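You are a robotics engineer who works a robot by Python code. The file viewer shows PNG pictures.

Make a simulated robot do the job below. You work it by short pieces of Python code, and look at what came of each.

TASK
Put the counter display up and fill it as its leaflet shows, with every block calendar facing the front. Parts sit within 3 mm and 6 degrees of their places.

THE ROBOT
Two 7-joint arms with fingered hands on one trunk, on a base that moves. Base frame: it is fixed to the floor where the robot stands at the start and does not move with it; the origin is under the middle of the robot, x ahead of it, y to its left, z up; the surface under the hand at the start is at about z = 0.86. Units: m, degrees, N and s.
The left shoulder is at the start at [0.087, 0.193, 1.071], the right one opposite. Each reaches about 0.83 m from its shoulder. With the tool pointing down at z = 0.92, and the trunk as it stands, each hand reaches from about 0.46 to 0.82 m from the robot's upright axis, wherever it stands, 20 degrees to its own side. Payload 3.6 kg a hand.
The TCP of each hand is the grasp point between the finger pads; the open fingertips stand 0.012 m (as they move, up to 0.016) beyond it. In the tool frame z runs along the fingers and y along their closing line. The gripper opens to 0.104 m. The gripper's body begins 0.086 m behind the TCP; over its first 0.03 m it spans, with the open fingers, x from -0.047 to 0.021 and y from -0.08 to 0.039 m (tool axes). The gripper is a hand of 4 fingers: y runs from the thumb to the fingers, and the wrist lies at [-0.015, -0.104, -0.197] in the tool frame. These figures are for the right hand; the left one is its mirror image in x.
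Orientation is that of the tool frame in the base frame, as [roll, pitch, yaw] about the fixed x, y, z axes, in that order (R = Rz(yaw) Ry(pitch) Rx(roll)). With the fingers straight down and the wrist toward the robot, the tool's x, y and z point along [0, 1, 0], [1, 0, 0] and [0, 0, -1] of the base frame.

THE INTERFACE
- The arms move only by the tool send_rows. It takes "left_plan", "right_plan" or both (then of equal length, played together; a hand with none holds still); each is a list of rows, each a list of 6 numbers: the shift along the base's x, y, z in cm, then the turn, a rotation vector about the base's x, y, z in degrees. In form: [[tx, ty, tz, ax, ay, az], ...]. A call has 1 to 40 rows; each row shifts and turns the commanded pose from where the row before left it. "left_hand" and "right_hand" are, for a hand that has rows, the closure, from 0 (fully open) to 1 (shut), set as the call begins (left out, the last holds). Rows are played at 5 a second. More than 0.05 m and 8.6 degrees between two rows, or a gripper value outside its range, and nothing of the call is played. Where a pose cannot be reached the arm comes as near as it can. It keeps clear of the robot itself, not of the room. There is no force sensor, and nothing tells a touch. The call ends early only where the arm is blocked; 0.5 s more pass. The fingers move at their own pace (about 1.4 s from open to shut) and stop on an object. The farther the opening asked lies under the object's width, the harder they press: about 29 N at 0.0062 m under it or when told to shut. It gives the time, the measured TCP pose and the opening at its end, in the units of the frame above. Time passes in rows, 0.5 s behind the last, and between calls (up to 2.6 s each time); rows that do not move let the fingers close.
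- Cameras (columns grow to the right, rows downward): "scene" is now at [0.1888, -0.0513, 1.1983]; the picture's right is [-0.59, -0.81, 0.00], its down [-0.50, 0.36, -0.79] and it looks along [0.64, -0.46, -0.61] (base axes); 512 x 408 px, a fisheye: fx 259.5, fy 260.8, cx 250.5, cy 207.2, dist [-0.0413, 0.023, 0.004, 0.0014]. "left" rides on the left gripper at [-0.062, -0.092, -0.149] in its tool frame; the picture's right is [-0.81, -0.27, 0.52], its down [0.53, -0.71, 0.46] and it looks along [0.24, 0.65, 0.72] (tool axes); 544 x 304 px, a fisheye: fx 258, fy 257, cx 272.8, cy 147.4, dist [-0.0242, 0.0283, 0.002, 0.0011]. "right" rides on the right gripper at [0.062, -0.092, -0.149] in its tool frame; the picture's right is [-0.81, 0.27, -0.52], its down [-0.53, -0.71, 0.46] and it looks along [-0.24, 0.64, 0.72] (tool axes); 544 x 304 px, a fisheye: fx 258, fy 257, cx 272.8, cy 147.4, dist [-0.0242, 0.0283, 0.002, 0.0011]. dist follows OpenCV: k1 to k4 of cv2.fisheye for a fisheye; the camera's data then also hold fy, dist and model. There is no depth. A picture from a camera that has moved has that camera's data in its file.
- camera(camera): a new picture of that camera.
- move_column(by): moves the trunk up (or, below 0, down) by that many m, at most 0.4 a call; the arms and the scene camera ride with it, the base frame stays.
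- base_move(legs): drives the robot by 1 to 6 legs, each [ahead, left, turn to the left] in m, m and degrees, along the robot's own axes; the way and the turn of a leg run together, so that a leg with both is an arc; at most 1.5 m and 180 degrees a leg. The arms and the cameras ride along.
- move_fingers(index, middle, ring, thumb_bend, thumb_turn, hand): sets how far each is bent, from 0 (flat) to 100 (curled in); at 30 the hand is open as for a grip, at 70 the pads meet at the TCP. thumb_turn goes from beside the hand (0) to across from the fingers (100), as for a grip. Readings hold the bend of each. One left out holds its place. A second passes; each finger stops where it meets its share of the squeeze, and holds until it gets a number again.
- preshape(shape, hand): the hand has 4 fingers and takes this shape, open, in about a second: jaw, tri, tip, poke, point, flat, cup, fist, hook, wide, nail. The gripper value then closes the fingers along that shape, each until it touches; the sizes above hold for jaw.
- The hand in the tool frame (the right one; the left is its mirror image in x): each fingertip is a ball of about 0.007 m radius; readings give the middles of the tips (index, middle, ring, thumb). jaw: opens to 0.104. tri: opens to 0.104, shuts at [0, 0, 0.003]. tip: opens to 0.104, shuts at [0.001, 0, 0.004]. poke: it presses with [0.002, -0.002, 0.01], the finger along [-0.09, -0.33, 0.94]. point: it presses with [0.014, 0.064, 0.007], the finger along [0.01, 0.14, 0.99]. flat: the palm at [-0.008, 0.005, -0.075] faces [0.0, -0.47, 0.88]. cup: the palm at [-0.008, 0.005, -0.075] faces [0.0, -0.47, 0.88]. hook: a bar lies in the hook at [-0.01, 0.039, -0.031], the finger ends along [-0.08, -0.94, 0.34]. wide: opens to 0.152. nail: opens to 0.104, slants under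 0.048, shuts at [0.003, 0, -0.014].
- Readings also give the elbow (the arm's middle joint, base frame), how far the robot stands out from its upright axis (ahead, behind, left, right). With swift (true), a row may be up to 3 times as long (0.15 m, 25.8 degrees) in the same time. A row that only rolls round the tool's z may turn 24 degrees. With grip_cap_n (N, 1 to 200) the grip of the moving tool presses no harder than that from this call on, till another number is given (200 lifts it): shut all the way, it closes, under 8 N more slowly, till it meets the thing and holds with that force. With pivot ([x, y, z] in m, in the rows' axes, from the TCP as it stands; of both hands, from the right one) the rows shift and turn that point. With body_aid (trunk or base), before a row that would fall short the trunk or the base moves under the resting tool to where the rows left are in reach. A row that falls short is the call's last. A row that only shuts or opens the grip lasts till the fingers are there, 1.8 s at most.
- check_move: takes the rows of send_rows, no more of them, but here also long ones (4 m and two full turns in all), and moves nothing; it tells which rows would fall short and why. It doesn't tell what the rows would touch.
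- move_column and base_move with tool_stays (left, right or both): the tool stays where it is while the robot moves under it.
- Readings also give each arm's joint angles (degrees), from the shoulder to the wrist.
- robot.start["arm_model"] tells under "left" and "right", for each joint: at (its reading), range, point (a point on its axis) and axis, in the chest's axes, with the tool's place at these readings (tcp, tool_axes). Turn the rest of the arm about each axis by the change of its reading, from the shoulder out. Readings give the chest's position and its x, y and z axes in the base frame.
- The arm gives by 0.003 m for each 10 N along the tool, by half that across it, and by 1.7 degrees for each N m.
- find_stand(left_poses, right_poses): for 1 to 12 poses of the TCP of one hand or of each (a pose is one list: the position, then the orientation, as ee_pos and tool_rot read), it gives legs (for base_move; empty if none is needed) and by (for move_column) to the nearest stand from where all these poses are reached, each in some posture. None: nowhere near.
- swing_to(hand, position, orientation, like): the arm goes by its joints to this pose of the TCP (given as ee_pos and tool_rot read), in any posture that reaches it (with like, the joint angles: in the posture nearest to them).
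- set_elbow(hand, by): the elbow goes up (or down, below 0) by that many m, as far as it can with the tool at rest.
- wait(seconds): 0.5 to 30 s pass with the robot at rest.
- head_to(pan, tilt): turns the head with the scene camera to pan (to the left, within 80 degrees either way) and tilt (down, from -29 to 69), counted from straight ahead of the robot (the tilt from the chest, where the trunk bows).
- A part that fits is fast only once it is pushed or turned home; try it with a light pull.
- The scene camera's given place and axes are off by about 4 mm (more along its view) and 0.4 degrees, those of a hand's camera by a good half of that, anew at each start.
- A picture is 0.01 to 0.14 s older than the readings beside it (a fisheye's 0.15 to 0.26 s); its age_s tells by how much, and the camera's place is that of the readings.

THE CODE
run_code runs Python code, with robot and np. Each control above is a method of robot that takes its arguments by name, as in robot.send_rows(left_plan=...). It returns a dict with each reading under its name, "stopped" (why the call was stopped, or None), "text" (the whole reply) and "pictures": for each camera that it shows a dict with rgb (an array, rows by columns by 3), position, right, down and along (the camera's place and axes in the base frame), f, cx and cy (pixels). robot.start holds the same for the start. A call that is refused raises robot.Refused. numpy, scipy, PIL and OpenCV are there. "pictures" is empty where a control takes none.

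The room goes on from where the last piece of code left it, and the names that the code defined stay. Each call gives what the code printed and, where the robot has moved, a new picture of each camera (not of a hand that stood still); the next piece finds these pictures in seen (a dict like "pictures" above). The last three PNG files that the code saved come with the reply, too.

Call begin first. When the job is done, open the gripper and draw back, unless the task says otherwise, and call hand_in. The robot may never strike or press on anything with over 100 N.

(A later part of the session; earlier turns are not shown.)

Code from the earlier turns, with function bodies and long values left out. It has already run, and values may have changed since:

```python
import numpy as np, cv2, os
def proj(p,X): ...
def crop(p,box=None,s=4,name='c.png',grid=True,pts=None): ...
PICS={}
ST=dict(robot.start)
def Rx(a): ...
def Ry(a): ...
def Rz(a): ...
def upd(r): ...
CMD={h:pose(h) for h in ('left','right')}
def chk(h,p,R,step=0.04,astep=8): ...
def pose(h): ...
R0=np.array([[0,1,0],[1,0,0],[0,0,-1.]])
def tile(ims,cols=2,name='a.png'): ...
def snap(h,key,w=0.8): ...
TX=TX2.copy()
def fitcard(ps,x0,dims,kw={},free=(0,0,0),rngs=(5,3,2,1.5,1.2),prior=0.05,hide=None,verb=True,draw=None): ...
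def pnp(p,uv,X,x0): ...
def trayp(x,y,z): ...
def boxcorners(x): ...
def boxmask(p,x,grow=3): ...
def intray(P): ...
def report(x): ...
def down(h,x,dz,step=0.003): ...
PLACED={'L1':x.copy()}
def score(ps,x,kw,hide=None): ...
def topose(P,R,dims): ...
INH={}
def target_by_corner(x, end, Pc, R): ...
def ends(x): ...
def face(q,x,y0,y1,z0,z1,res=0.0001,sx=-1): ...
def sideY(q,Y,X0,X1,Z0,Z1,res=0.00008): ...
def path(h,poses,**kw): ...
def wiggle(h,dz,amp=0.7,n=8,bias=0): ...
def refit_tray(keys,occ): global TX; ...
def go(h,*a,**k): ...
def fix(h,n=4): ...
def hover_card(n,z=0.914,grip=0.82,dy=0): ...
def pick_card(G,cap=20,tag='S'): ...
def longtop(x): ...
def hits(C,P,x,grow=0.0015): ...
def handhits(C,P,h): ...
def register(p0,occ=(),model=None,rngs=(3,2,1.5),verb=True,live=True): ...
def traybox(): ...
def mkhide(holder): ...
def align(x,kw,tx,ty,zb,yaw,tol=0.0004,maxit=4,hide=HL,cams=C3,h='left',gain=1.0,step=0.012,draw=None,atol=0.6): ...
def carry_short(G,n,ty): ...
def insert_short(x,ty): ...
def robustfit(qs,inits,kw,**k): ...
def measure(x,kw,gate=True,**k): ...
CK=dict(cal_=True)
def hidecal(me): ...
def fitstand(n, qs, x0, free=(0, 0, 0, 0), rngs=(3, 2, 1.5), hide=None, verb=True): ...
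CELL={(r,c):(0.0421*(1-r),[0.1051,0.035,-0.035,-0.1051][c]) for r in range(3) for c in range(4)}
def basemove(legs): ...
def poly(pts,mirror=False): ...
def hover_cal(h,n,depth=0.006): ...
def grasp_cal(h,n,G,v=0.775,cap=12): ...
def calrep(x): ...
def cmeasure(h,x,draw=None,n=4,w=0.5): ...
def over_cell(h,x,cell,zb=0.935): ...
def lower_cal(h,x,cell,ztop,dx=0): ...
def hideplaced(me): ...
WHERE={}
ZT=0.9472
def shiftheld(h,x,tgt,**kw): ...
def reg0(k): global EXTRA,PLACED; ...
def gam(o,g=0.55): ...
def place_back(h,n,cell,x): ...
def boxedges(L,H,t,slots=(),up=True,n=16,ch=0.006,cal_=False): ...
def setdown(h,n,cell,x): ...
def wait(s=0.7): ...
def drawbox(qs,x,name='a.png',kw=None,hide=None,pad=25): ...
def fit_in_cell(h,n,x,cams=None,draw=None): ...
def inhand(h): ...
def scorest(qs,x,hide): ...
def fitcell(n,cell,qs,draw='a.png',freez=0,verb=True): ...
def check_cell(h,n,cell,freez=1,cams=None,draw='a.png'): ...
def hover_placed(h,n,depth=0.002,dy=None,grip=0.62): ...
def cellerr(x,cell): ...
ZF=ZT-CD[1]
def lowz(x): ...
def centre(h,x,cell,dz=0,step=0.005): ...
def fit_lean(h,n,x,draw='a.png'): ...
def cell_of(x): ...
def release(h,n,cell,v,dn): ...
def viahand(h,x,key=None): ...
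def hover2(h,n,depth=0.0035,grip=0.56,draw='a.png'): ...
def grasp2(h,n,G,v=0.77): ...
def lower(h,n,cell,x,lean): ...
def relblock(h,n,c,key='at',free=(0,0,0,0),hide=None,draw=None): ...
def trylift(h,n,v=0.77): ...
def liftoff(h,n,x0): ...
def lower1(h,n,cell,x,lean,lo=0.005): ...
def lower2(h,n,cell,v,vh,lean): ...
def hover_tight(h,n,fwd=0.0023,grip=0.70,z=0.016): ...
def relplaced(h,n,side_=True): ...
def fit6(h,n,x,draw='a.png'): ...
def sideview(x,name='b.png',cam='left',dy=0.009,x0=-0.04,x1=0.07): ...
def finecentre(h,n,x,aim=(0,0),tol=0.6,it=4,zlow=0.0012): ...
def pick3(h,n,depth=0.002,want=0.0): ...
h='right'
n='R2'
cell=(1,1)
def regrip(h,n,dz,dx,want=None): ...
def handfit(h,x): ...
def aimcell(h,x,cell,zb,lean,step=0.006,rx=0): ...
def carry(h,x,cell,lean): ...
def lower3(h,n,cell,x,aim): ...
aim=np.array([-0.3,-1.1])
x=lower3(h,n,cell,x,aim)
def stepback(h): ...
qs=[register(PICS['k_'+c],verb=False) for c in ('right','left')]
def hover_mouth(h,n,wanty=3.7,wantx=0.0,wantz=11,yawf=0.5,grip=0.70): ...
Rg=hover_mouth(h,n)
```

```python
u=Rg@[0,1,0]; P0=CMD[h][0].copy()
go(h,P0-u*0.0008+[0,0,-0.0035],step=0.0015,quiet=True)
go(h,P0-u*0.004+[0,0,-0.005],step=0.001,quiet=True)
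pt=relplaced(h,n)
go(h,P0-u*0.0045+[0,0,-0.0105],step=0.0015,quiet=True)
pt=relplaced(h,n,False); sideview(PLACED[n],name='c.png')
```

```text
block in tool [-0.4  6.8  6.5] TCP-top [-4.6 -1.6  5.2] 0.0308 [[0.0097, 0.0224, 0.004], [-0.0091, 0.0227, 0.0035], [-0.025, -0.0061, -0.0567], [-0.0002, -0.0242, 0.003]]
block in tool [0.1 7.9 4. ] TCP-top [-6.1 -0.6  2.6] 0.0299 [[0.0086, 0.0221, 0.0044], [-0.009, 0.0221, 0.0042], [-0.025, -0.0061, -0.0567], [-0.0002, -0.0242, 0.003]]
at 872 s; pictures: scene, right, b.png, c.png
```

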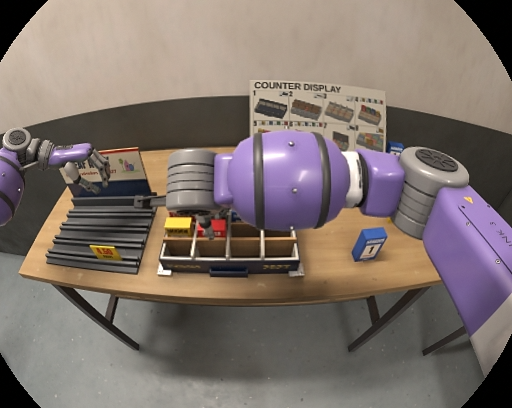

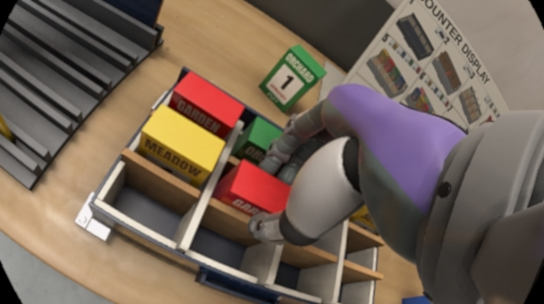

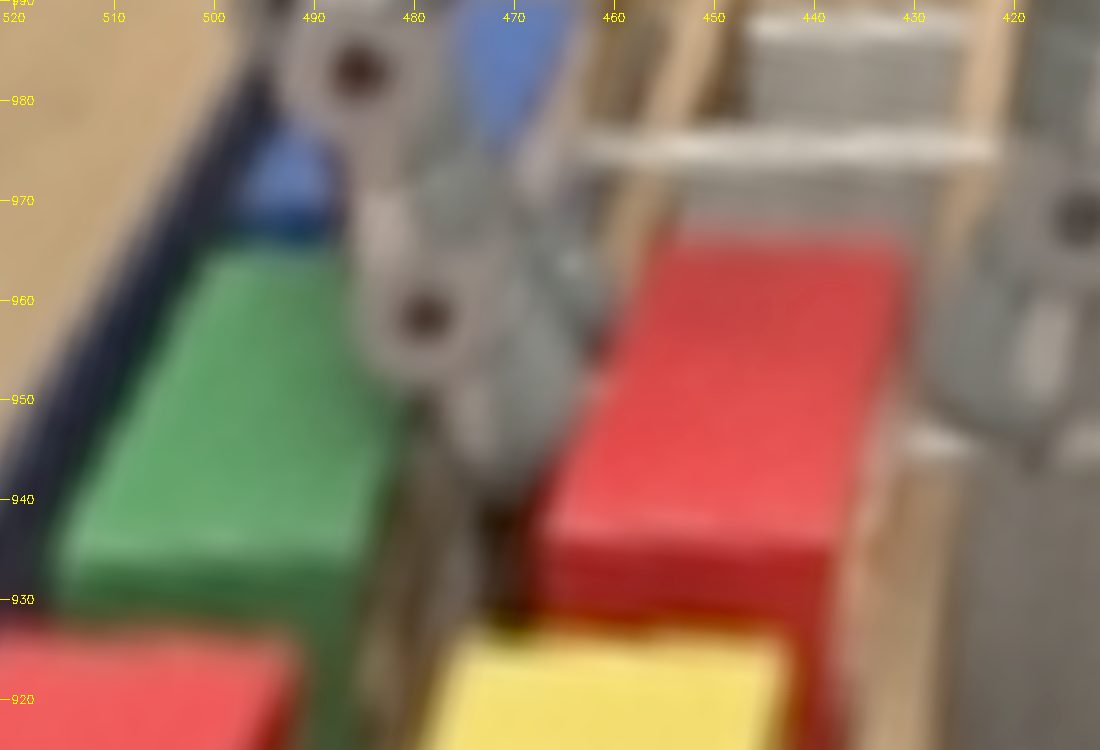

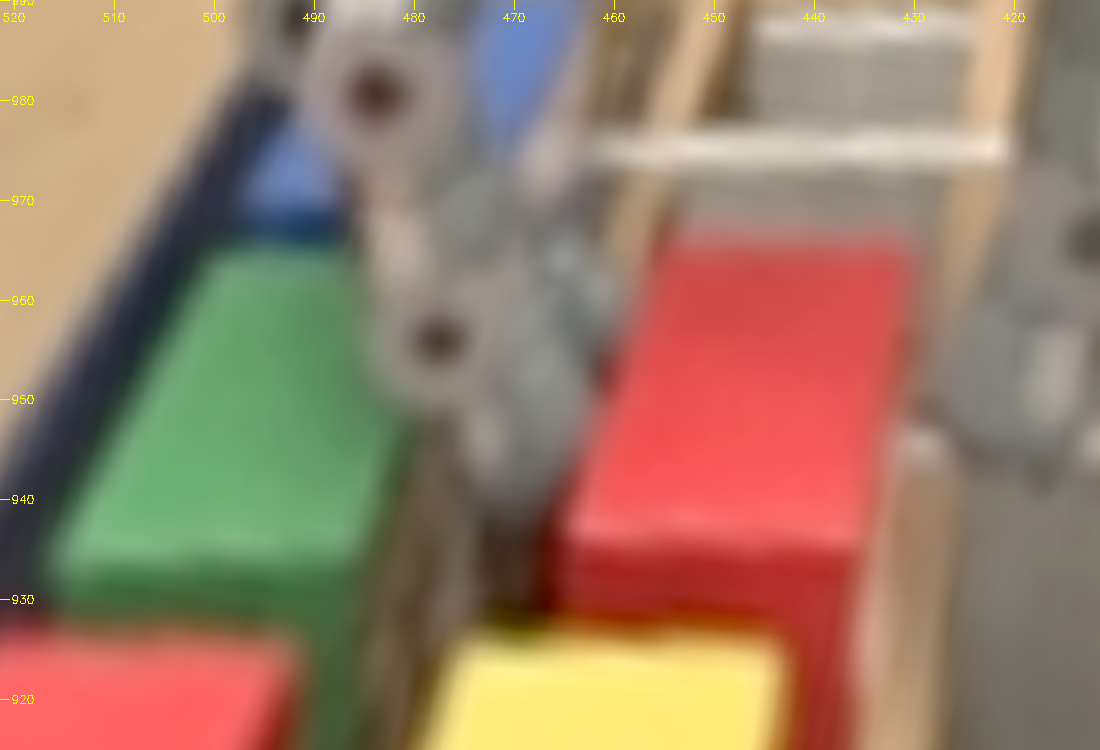

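```python
go(h,P0-u*0.0015+[0,0,-0.0100],step=0.0008,grip=0.77,extra=4,quiet=True); print(ST[h+'_gripper_width'],ST[h+'_fingertips'],ST[h+'_bend'])
x=PLACED[n].copy(); x[:3]+=-u*0.003; x[4]=-1.5; x[5]=TX[2]-2.5
pt=relplaced(h,n,False); x=fit6(h,n,x)
```

```text
0.023 [[0.0091, 0.0188, 0.0041], [-0.0096, 0.0182, 0.0041], [-0.0249, -0.0036, -0.066], [0.0004, -0.02, 0.0023]] [61.0, 61.0, 100.0, 61.0, 100.0]
block in tool [-0.2  5.3  3.7] TCP-top [-3.  -2.1  2.5] 0.0263 [[0.0091, 0.0188, 0.0041], [-0.0096, 0.0182, 0.0041], [-0.0248, -0.005, -0.0624], [-0.0006, -0.0213, 0.0034]]
  foot [ -2.3  -2.5 863.4] top [-5.  -2.3] low -0.1 [-0.1 -1.8] yaw -0.4 sc 27 [61.0, 61.0, 100.0, 60.0, 100.0] 0.0243
at 875 s; pictures: scene, right, a.png
```

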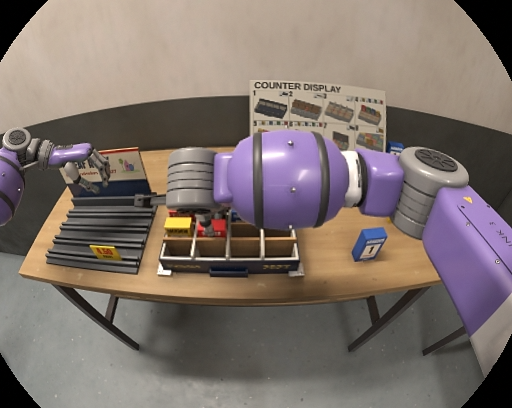

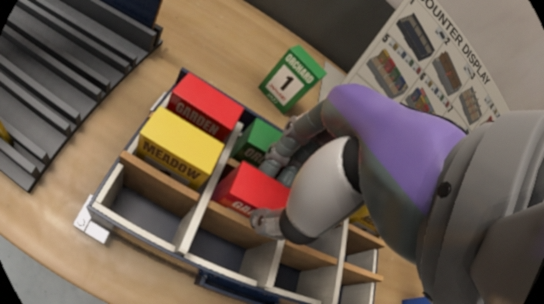

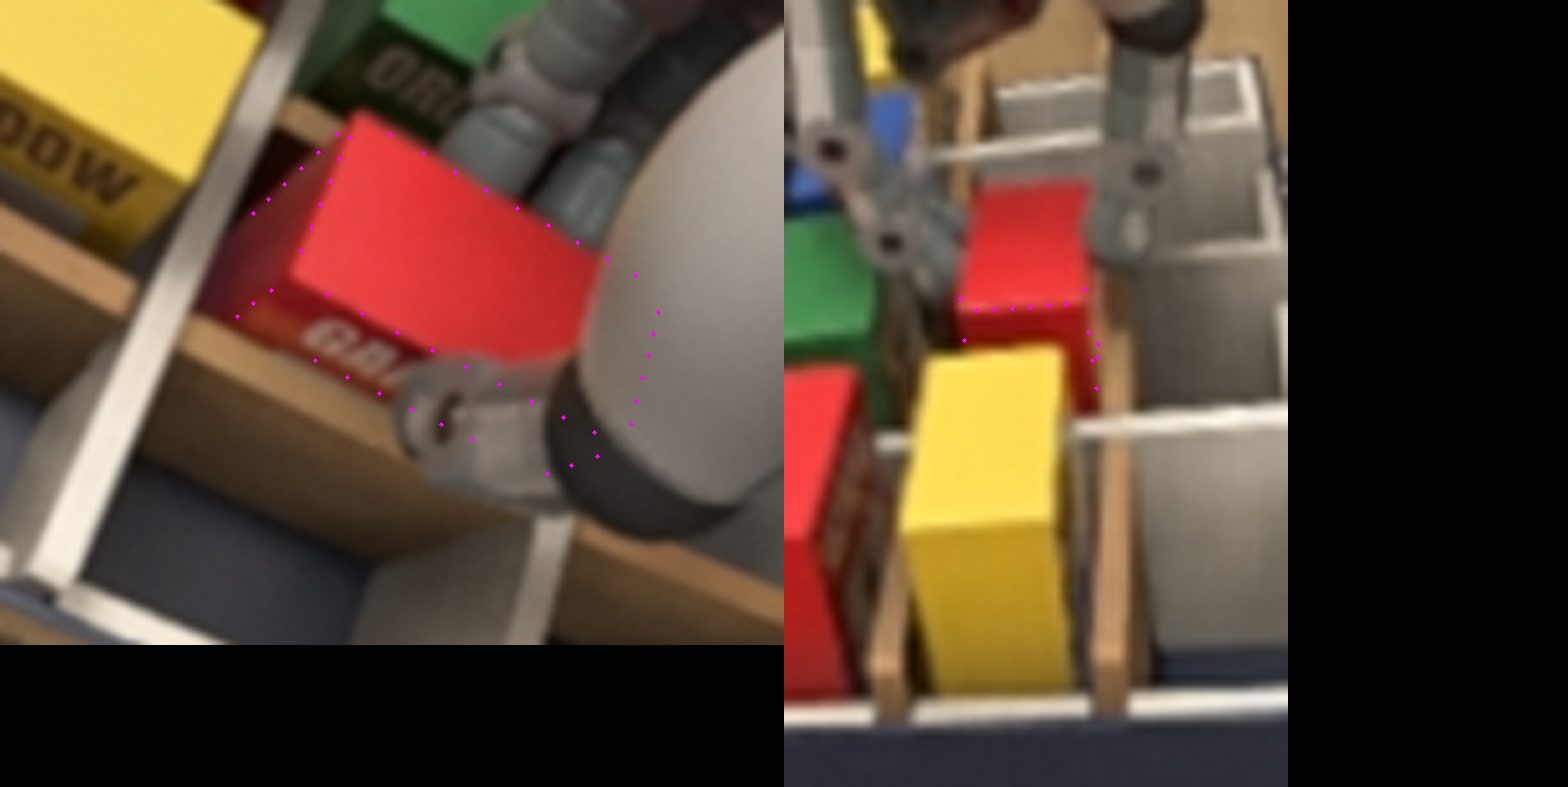

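```python
go(h,CMD[h][0]+[0.0005,0,0.004],step=0.0012,quiet=True); x[:3]+=[0.0005,0,0.0015]
x=fit6(h,n,x)
def finecentre(h,n,x,aim=(0,0),tol=0.65,it=4,zlow=0.001,wx=0.5):
    cell=cell_of(x)
    for i in range(it):
        f=cellerr(x,cell)[:2]; t=(intray(x[:3])[0,:2]-CELL[cell])*1000
        e=np.array([wx*f[0]+(1-wx)*t[0],0.35*f[1]+0.65*t[1]])-aim; lo=lowz(x)-ZF
        if np.abs(e).max()<tol and lo<zlow+0.001: break
        d=np.r_[-(Rz(TX[2])@np.r_[np.clip(e,-2.5,2.5)*1e-3*0.75,0])[:2],np.clip(zlow-lo,-0.004,0.0012)]
        x=shiftheld(h,x,x[:3]+d,step=0.0012); x=fit6(h,n,x)
    return x
x=finecentre(h,n,x,aim=(-0.6,-1.1),it=3)
```

```text
foot [ -1.4  -2.5 864.1] top [-4.9 -2.7] low 0.5 [ 0.1 -2.4] yaw -0.4 sc 28 [60.0, 60.0, 99.0, 60.0, 100.0] 0.025
  foot [  3.9  -3.8 865.3] top [-3.2 -1.8] low 0.5 [-1.4 -4.8] yaw 0.5 sc 28 [60.0, 60.0, 99.0, 61.0, 100.0] 0.0234
  foot [  4.1  -5.8 865.1] top [-2.7 -0.3] low -0.8 [-3.7 -4.7] yaw -0.0 sc 23 [61.0, 61.0, 100.0, 60.0, 100.0] 0.025
  foot [  3.   -5.7 865.9] top [-3.3  0.7] low -0.2 [-4.4 -4.3] yaw 0.6 sc 26 [60.0, 60.0, 98.0, 60.0, 100.0] 0.0247
at 881 s; pictures: scene, a.png
```

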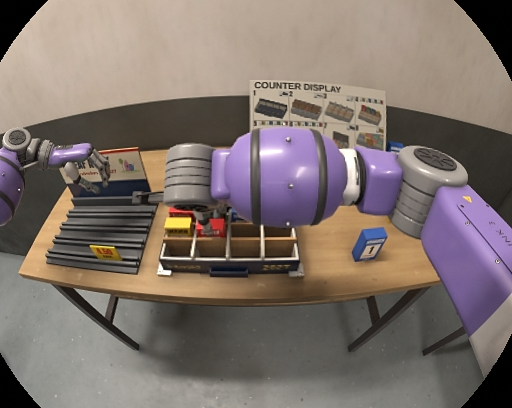

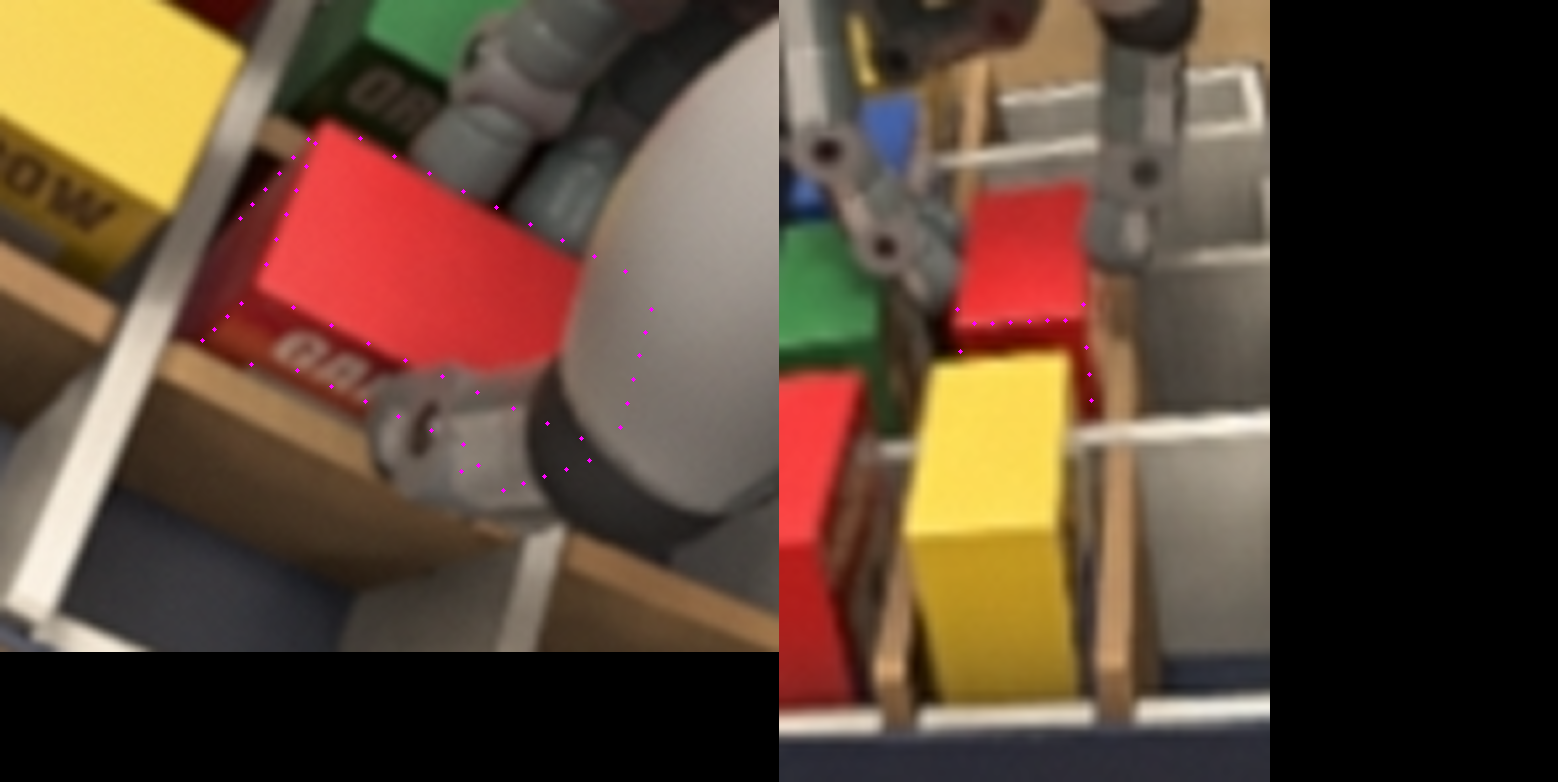

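```python
go(h,CMD[h][0]+[0.0,0,0.004],step=0.0012,quiet=True); x[2]+=0.004
def fit6(h,n,x,draw='a.png',scene=False,multi=False):
    o='left' if h=='right' else 'right'; wait(0.5); hide=hideplaced(n)
    qs=[register(snap(c,'k_'+c,0),[x],verb=False) for c in ((h,o,'scene') if scene else (h,o))]
    best=None
    for x0 in ([x]+([np.r_[x[:3],a,b,x[5:]] for a,b in ((0,0),(-2,-2),(2,-2),(-2,2),(2,2))] if multi else [])):
        v6=fitcard(qs,x0,x[6:],CK,rngs=(3,2,1.5,1.2),hide=hide,verb=False,prior=0.15); s=score(qs,v6,CK,hide)
        if multi: print('     ',np.round(v6[3:5],1),'%.1f'%s)
        if best is None or s>best[0]: best=(s,v6)
    s,v6=best
    if draw: drawbox(qs,v6,draw,hide=hide)
    c=cell_of(x); print('  foot',cellerr(v6,c),'top',np.round((intray(v6[:3])[0,:2]-CELL[c])*1000,1),'low %.1f'%((lowz(v6)-ZF)*1000),np.round(v6[3:5],1),'yaw %.1f'%(v6[5]-TX[2]),'sc %.0f'%s,ST[h+'_gripper_width'],'TCP-top %.1f'%((pose(h)[0][2]-v6[2])*1000))
    return v6
x=fit6(h,n,x,scene=True,multi=True)
```

```text
[-1.2  2.7] 35.5
      [-1.1  2.7] 35.5
      [-1.2  2.7] 35.5
      [-1.1  2.7] 35.5
      [-1.1  2.7] 35.5
      [-1.1  2.7] 35.5
  foot [ -7.   -0.9 868.2] top [-3.   0.7] low 4.0 [-1.1  2.7] yaw -1.2 sc 36 0.0247 TCP-top 3.8
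at 883 s; pictures: scene, right, a.png
```

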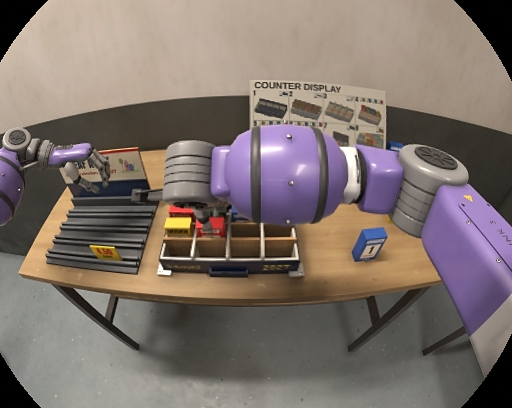

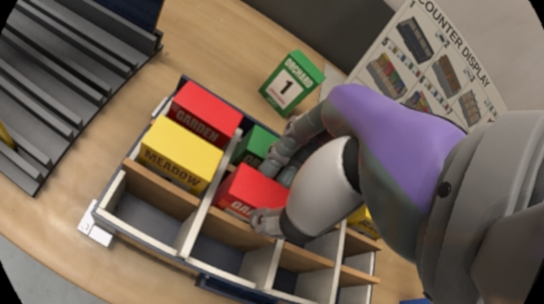

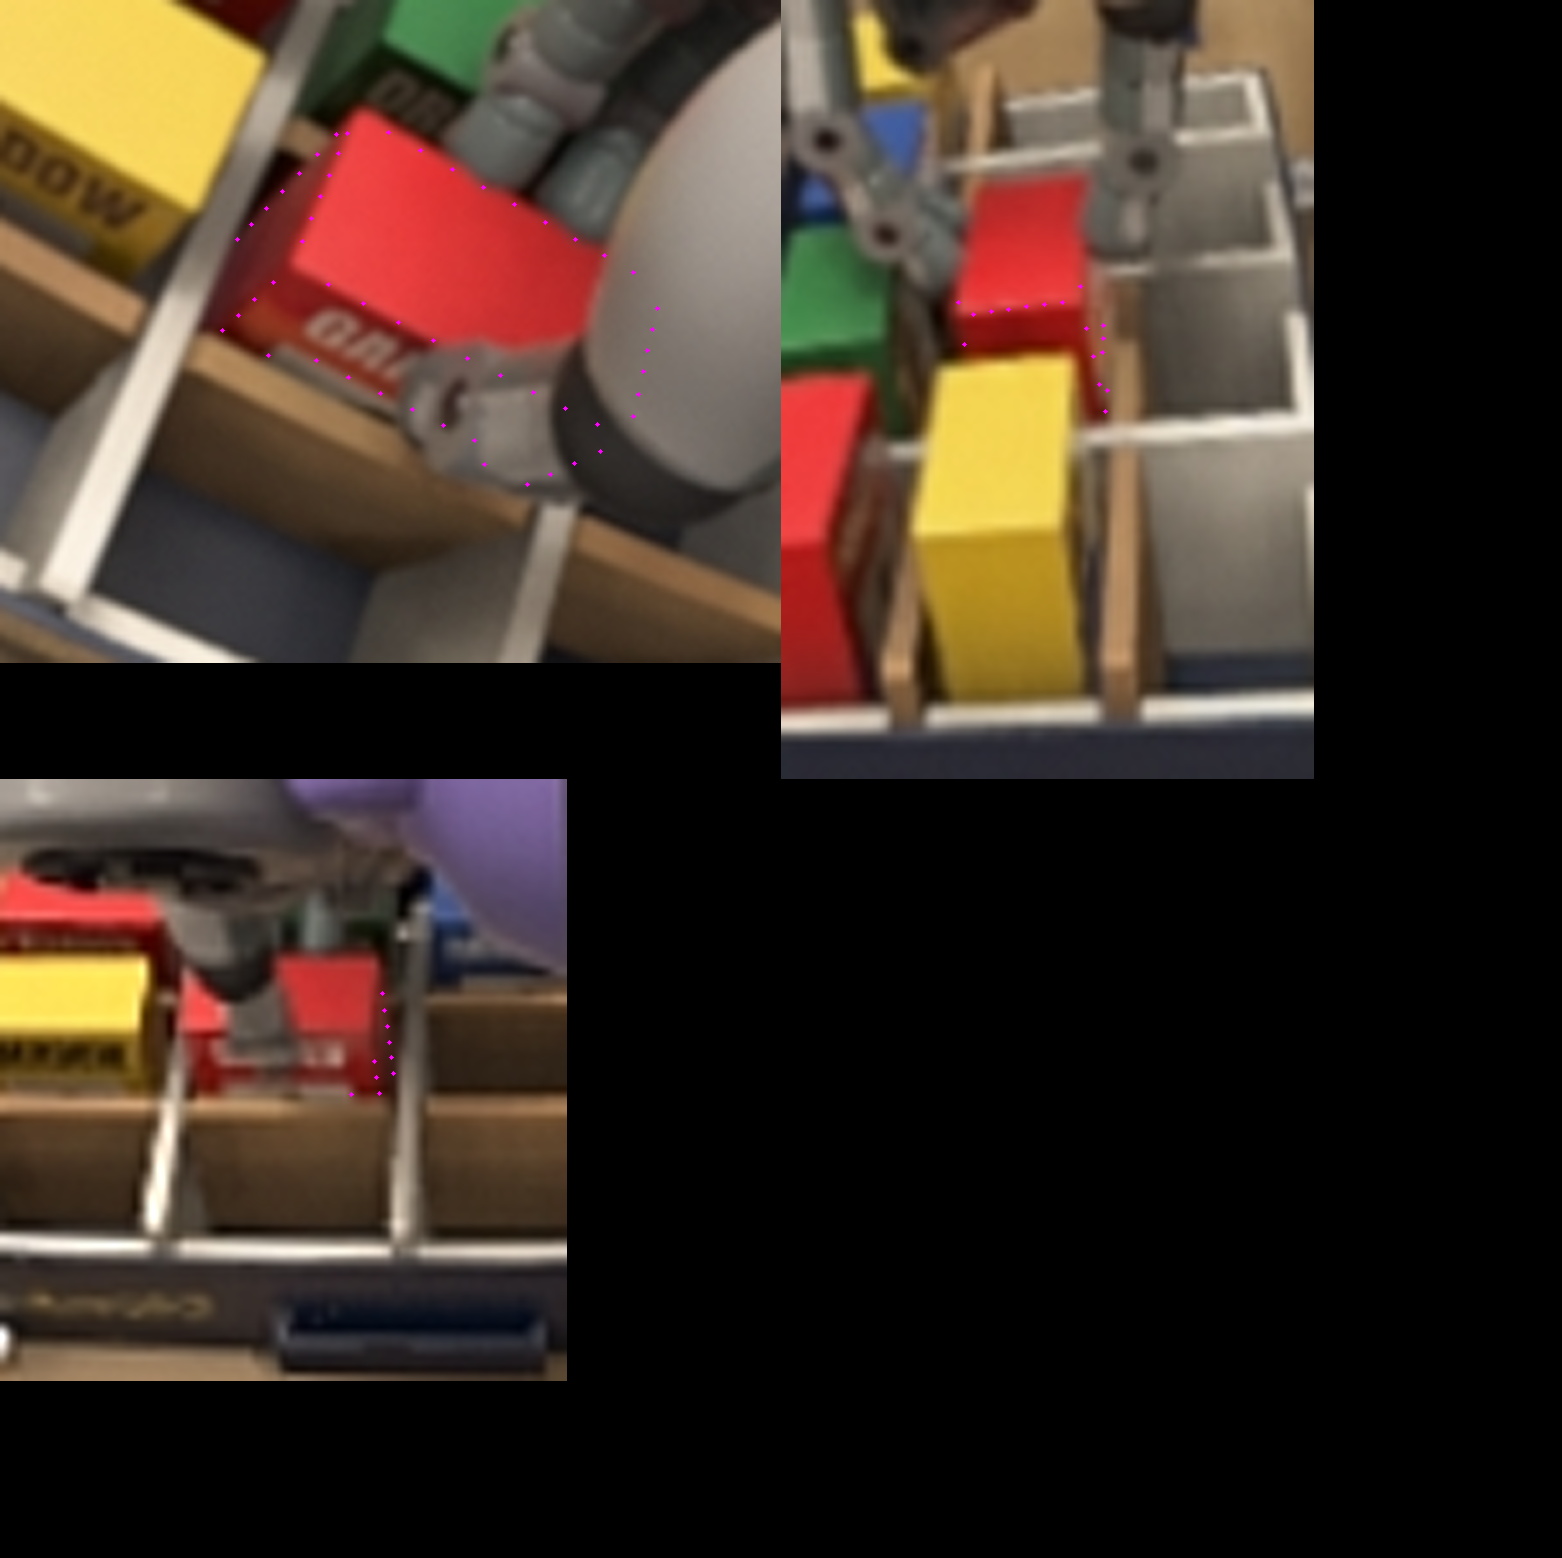

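```python
x[4]=0.5
go(h,CMD[h][0]+[-0.0016,-0.0008,-0.001],step=0.001,quiet=True); x[:3]+=[-0.0016,-0.0008,-0.001]
x=fit6(h,n,x,scene=True)
```

```text
foot [ -6.8  -2.5 867.2] top [-4.5 -0.3] low 3.1 [-1.5  1.6] yaw -0.6 sc 32 0.0249 TCP-top 5.1
at 884 s; pictures: scene, a.png
```

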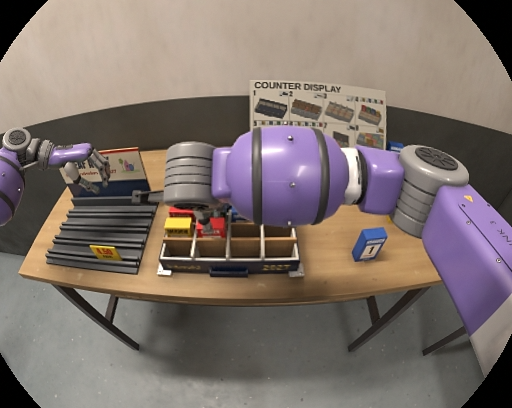

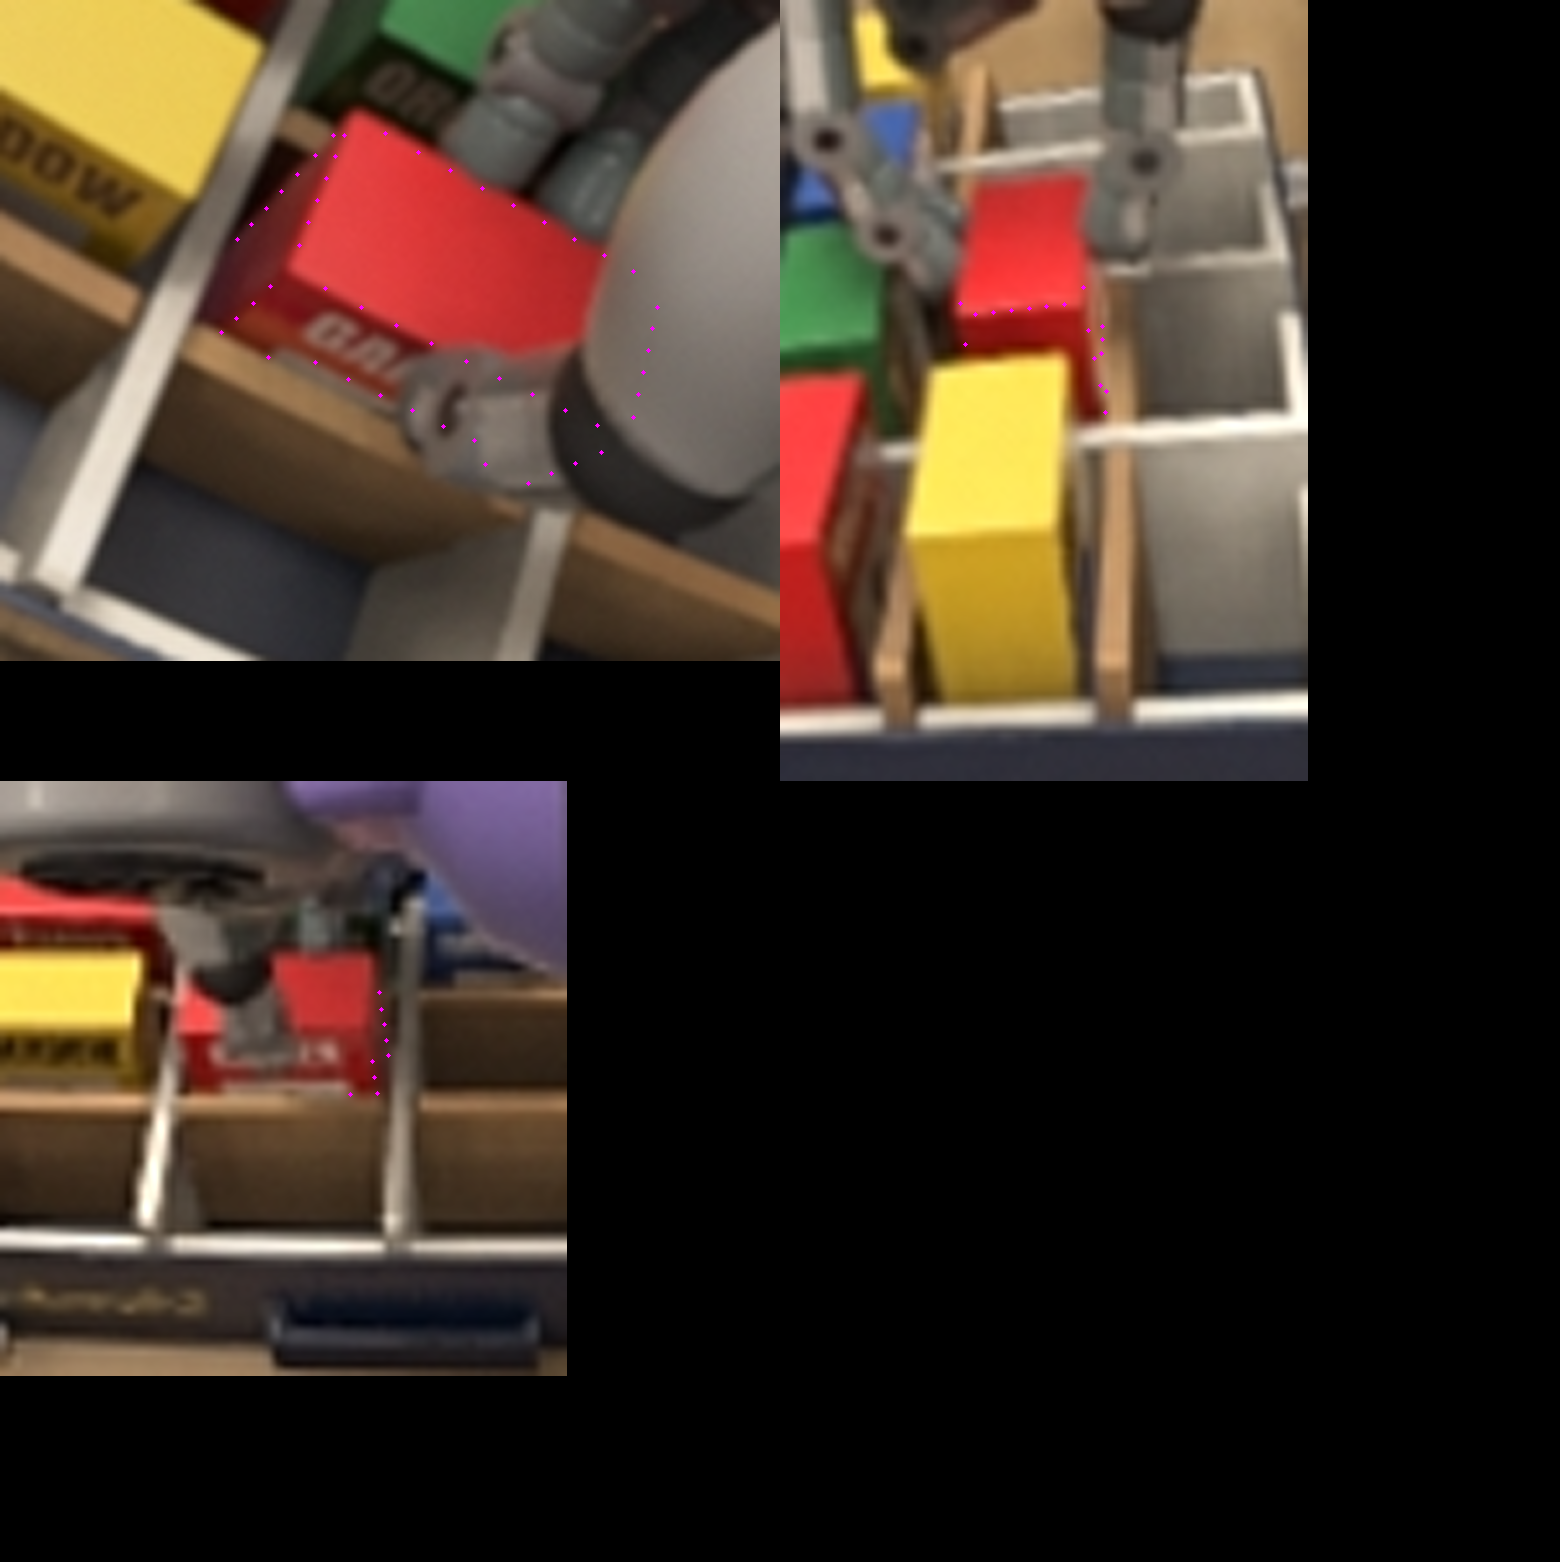

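```python
go(h,CMD[h][0]+[0.0042,0.0002,-0.001],step=0.0008,quiet=True); x[:3]+=[0.0042,0.0002,-0.001]
x=fit6(h,n,x,scene=True); sideview(x)
```

```text
foot [ -2.7  -3.9 866.6] top [-0.  -0.4] low 2.0 [-2.4  1.8] yaw -1.1 sc 32 0.0254 TCP-top 5.8
at 886 s; pictures: scene, right, a.png, b.png
```

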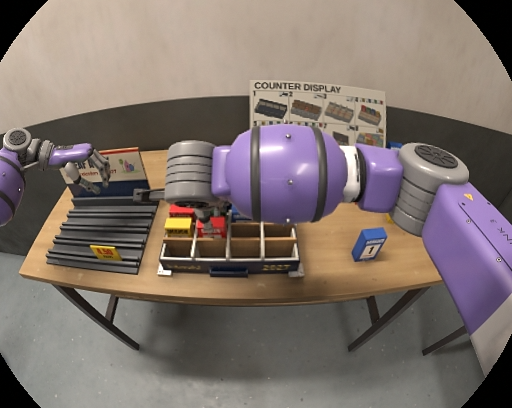

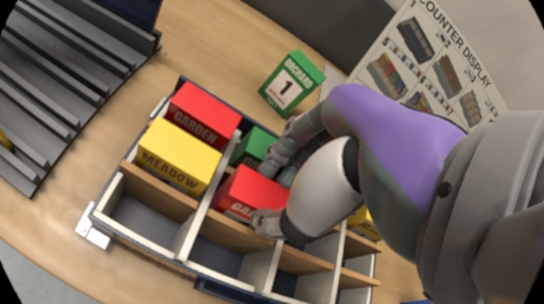

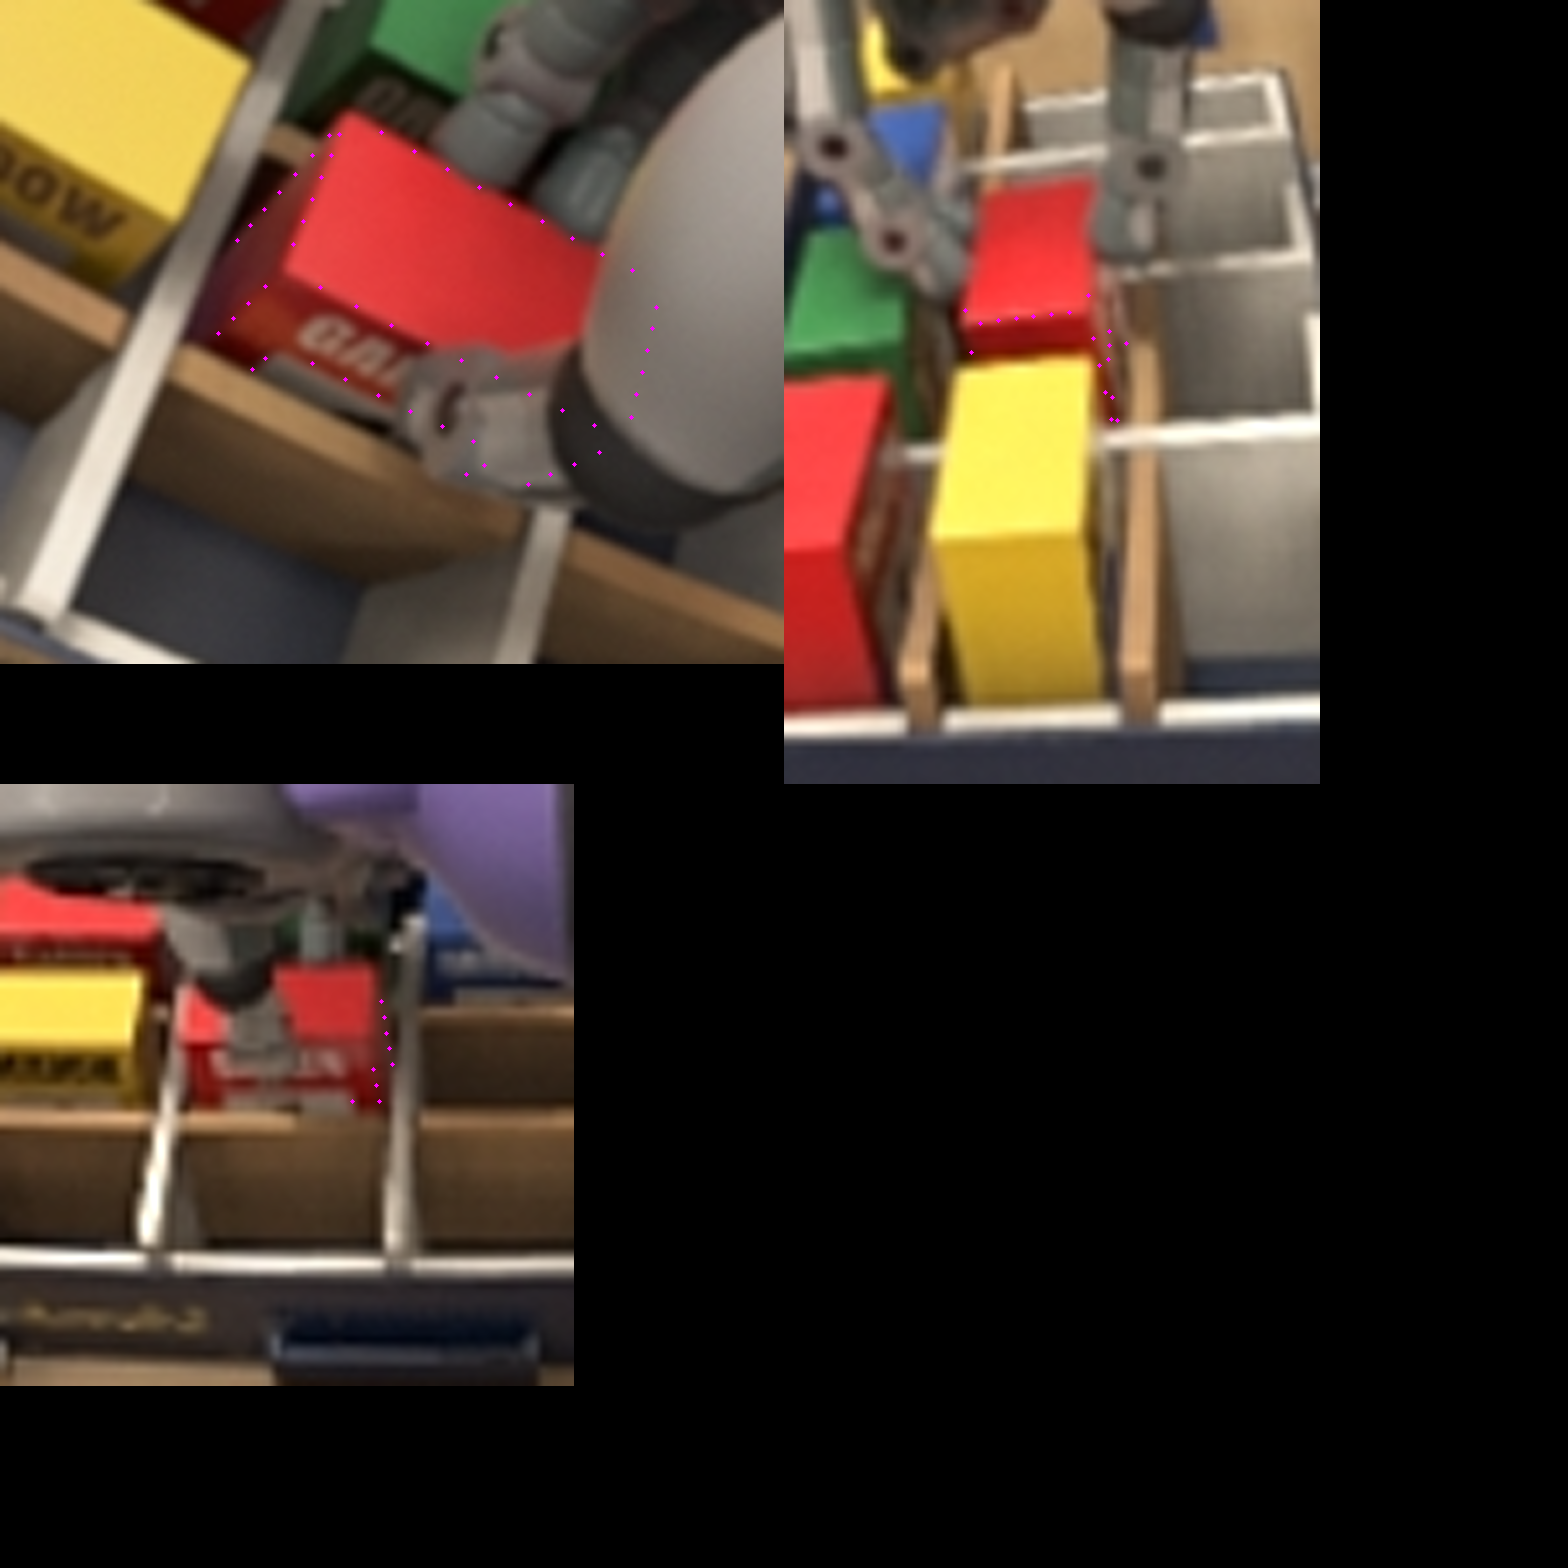

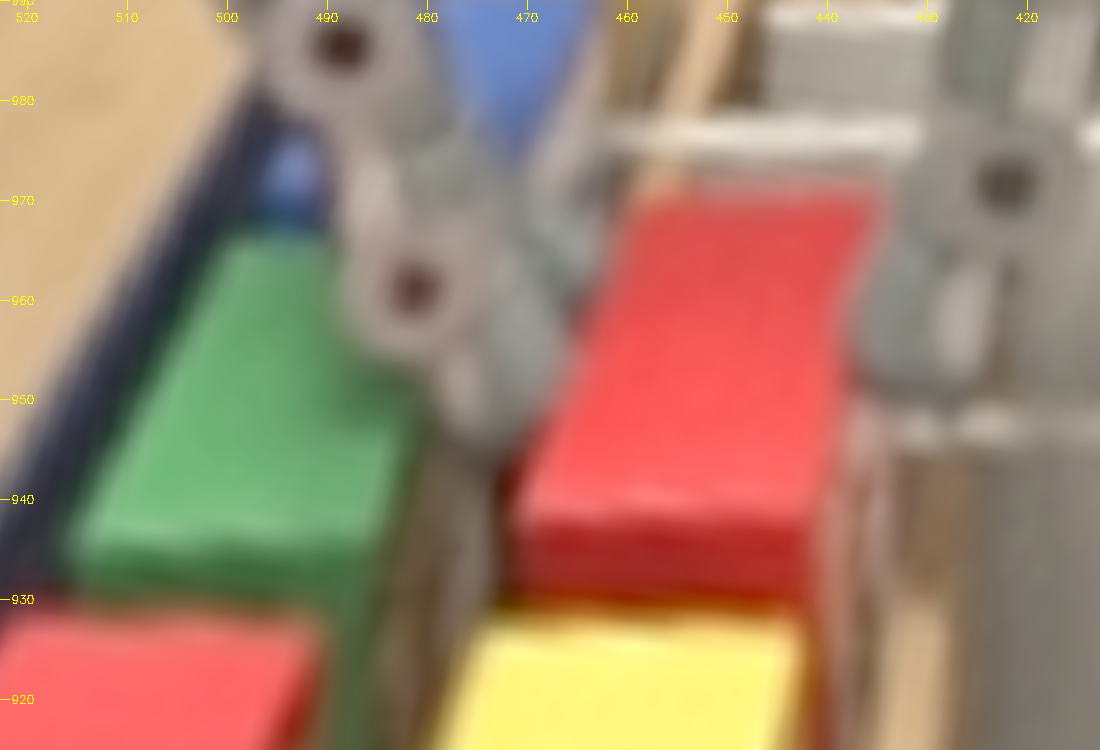

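```python
go(h,CMD[h][0]+[0.0,0.0006,-0.0028],step=0.001,quiet=True); x[:3]+=[0,0.0006,-0.002]
x=fit6(h,n,x,draw=None)
def release_thumb(h,n,cell,behind=None):
    upd(robot.move_fingers(thumb_bend=53,hand=h)); wait(0.8); INH.clear()
    go(h,CMD[h][0]+[0.0004,0,0.004],step=0.001,quiet=True)
    go(h,CMD[h][0]+[0,0,0.016],step=0.003,quiet=True)
    stepback(h); v=check_cell(h,n,cell)
    o='left' if h=='right' else 'right'; qs=[register(PICS['k_'+c],verb=False) for c in (h,o)]
    for k,c in WHERE.items():
        if c==(cell[0]-1,cell[1]): PLACED[k]=fitcell(k,c,qs,draw=None,freez=1)
    return v
v=release_thumb(h,n,cell)
```

```text
foot [ -1.4  -2.9 864.3] top [-1.   0.7] low 0.1 [-2.5  0.1] yaw -2.2 sc 27 0.0247 TCP-top 5.1
R2 in (1, 1) off mm [-1.2 -2.4  0.3] yaw -3.5 score 49
G2 in (0, 1) off mm [0.4 0.2 0.4] yaw 1.3 score 49
at 894 s; pictures: scene, right, a.png
```

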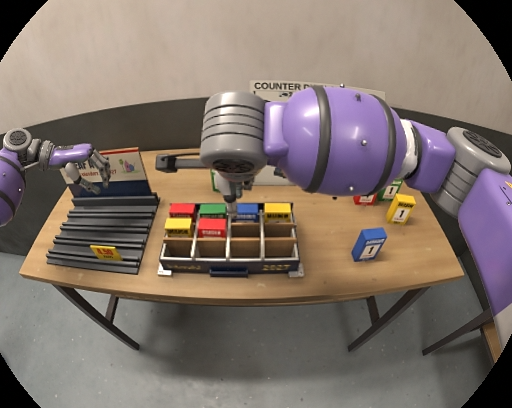

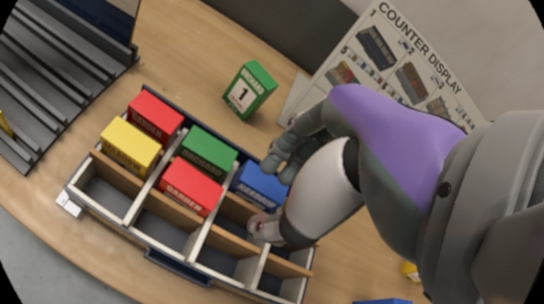

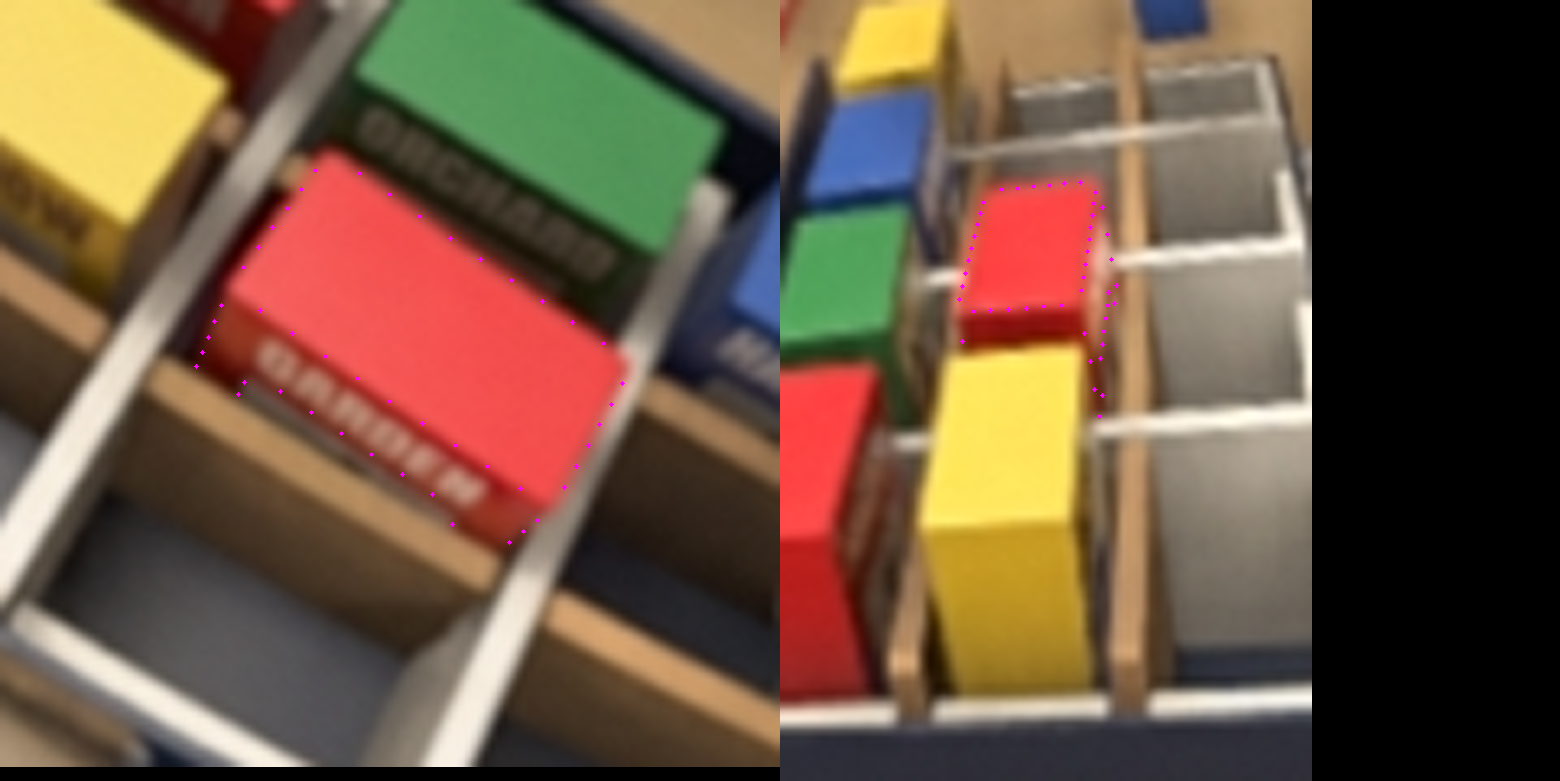

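```python
go(h,CMD[h][0]+[0,0,0.02],quiet=True)
upd(robot.preshape(shape='point',hand=h)); wait(0.8)
print(ST[h+'_fingertips'],ST[h+'_bend'])
TIP=np.array(ST[h+'_fingertips'][0])
Rp=Rz(TX[2])@Rx(10)@Ry(4)@R0
print(Rp@[0.01,0.14,0.99])
tgt=trayp(0.0,-0.009,0.9325)
for f in ST[h+'_fingertips']: print(np.round(intray(tgt+Rp@(np.array(f)-TIP))[0],3))
print(chk(h,tgt-Rp@TIP+[0,0,0.04],Rp)[:60])
```

```text
[[0.0141, 0.0627, -0.0003], [-0.0096, -0.0071, -0.0573], [-0.0258, -0.0087, -0.0627], [0.0181, 0.0313, -0.0271]] [29.0, 100.0, 100.0, 99.0, 87.0]
[ 0.0687  0.1838 -0.9805]
[ 0.    -0.009  0.932]
[-0.066 -0.043  0.989]
[-0.067 -0.06   0.992]
[-0.029 -0.01   0.962]
every row is in reach
right fingertips at the last pose, as
at 897 s; pictures: scene, right
```

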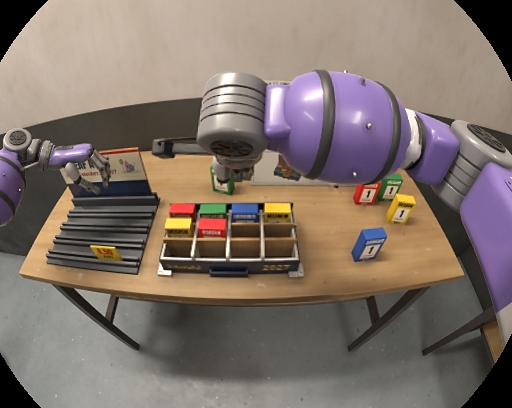

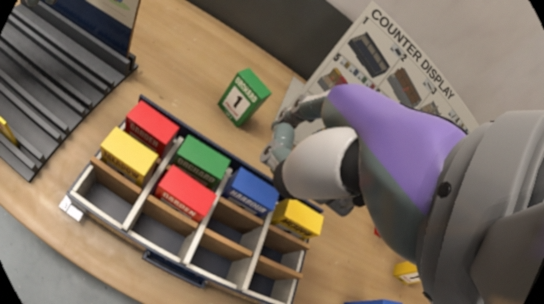

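```python
def tipto(h,p,R,step=0.02): go(h,np.array(p)-R@TIP,R,step=step,quiet=True)
tipto(h,tgt+[0,0,0.06],Rp); tipto(h,tgt+[0,0,0.03],Rp,0.01); tipto(h,tgt+[0,0,0.008],Rp,0.008)
def looktip(h,n,name='a.png'):
    wait(0.5); o='left' if h=='right' else 'right'
    qs=[register(snap(c,'k_'+c,0),[],verb=False) for c in (h,o,'scene')]
    pm,Rm=pose(h); tp=pm+Rm@TIP; print('tip',np.round(intray(tp)[0]*1000,1),'cmd',np.round(intray(CMD[h][0]+CMD[h][1]@TIP)[0]*1000,1))
    ims=[]
    for q in qs:
        u=proj(q,tp[None])[0]; ims.append(crop(q,(u[0]-55,u[1]-45,u[0]+55,u[1]+45),s=6,name=None,grid=False,pts=[u]))
    tile(ims,cols=3,name=name)
    v=fitcell(n,WHERE[n],qs[:2],draw=None,freez=0); return v
v=looktip(h,n)
```

```text
tip [ -2.1 -12.8 943.1] cmd [  0.   -9.  940.5]
R2 in (1, 1) off mm [-1.2 -2.2  0. ] yaw -3.1 score 42
at 901 s; pictures: scene, right, a.png
```

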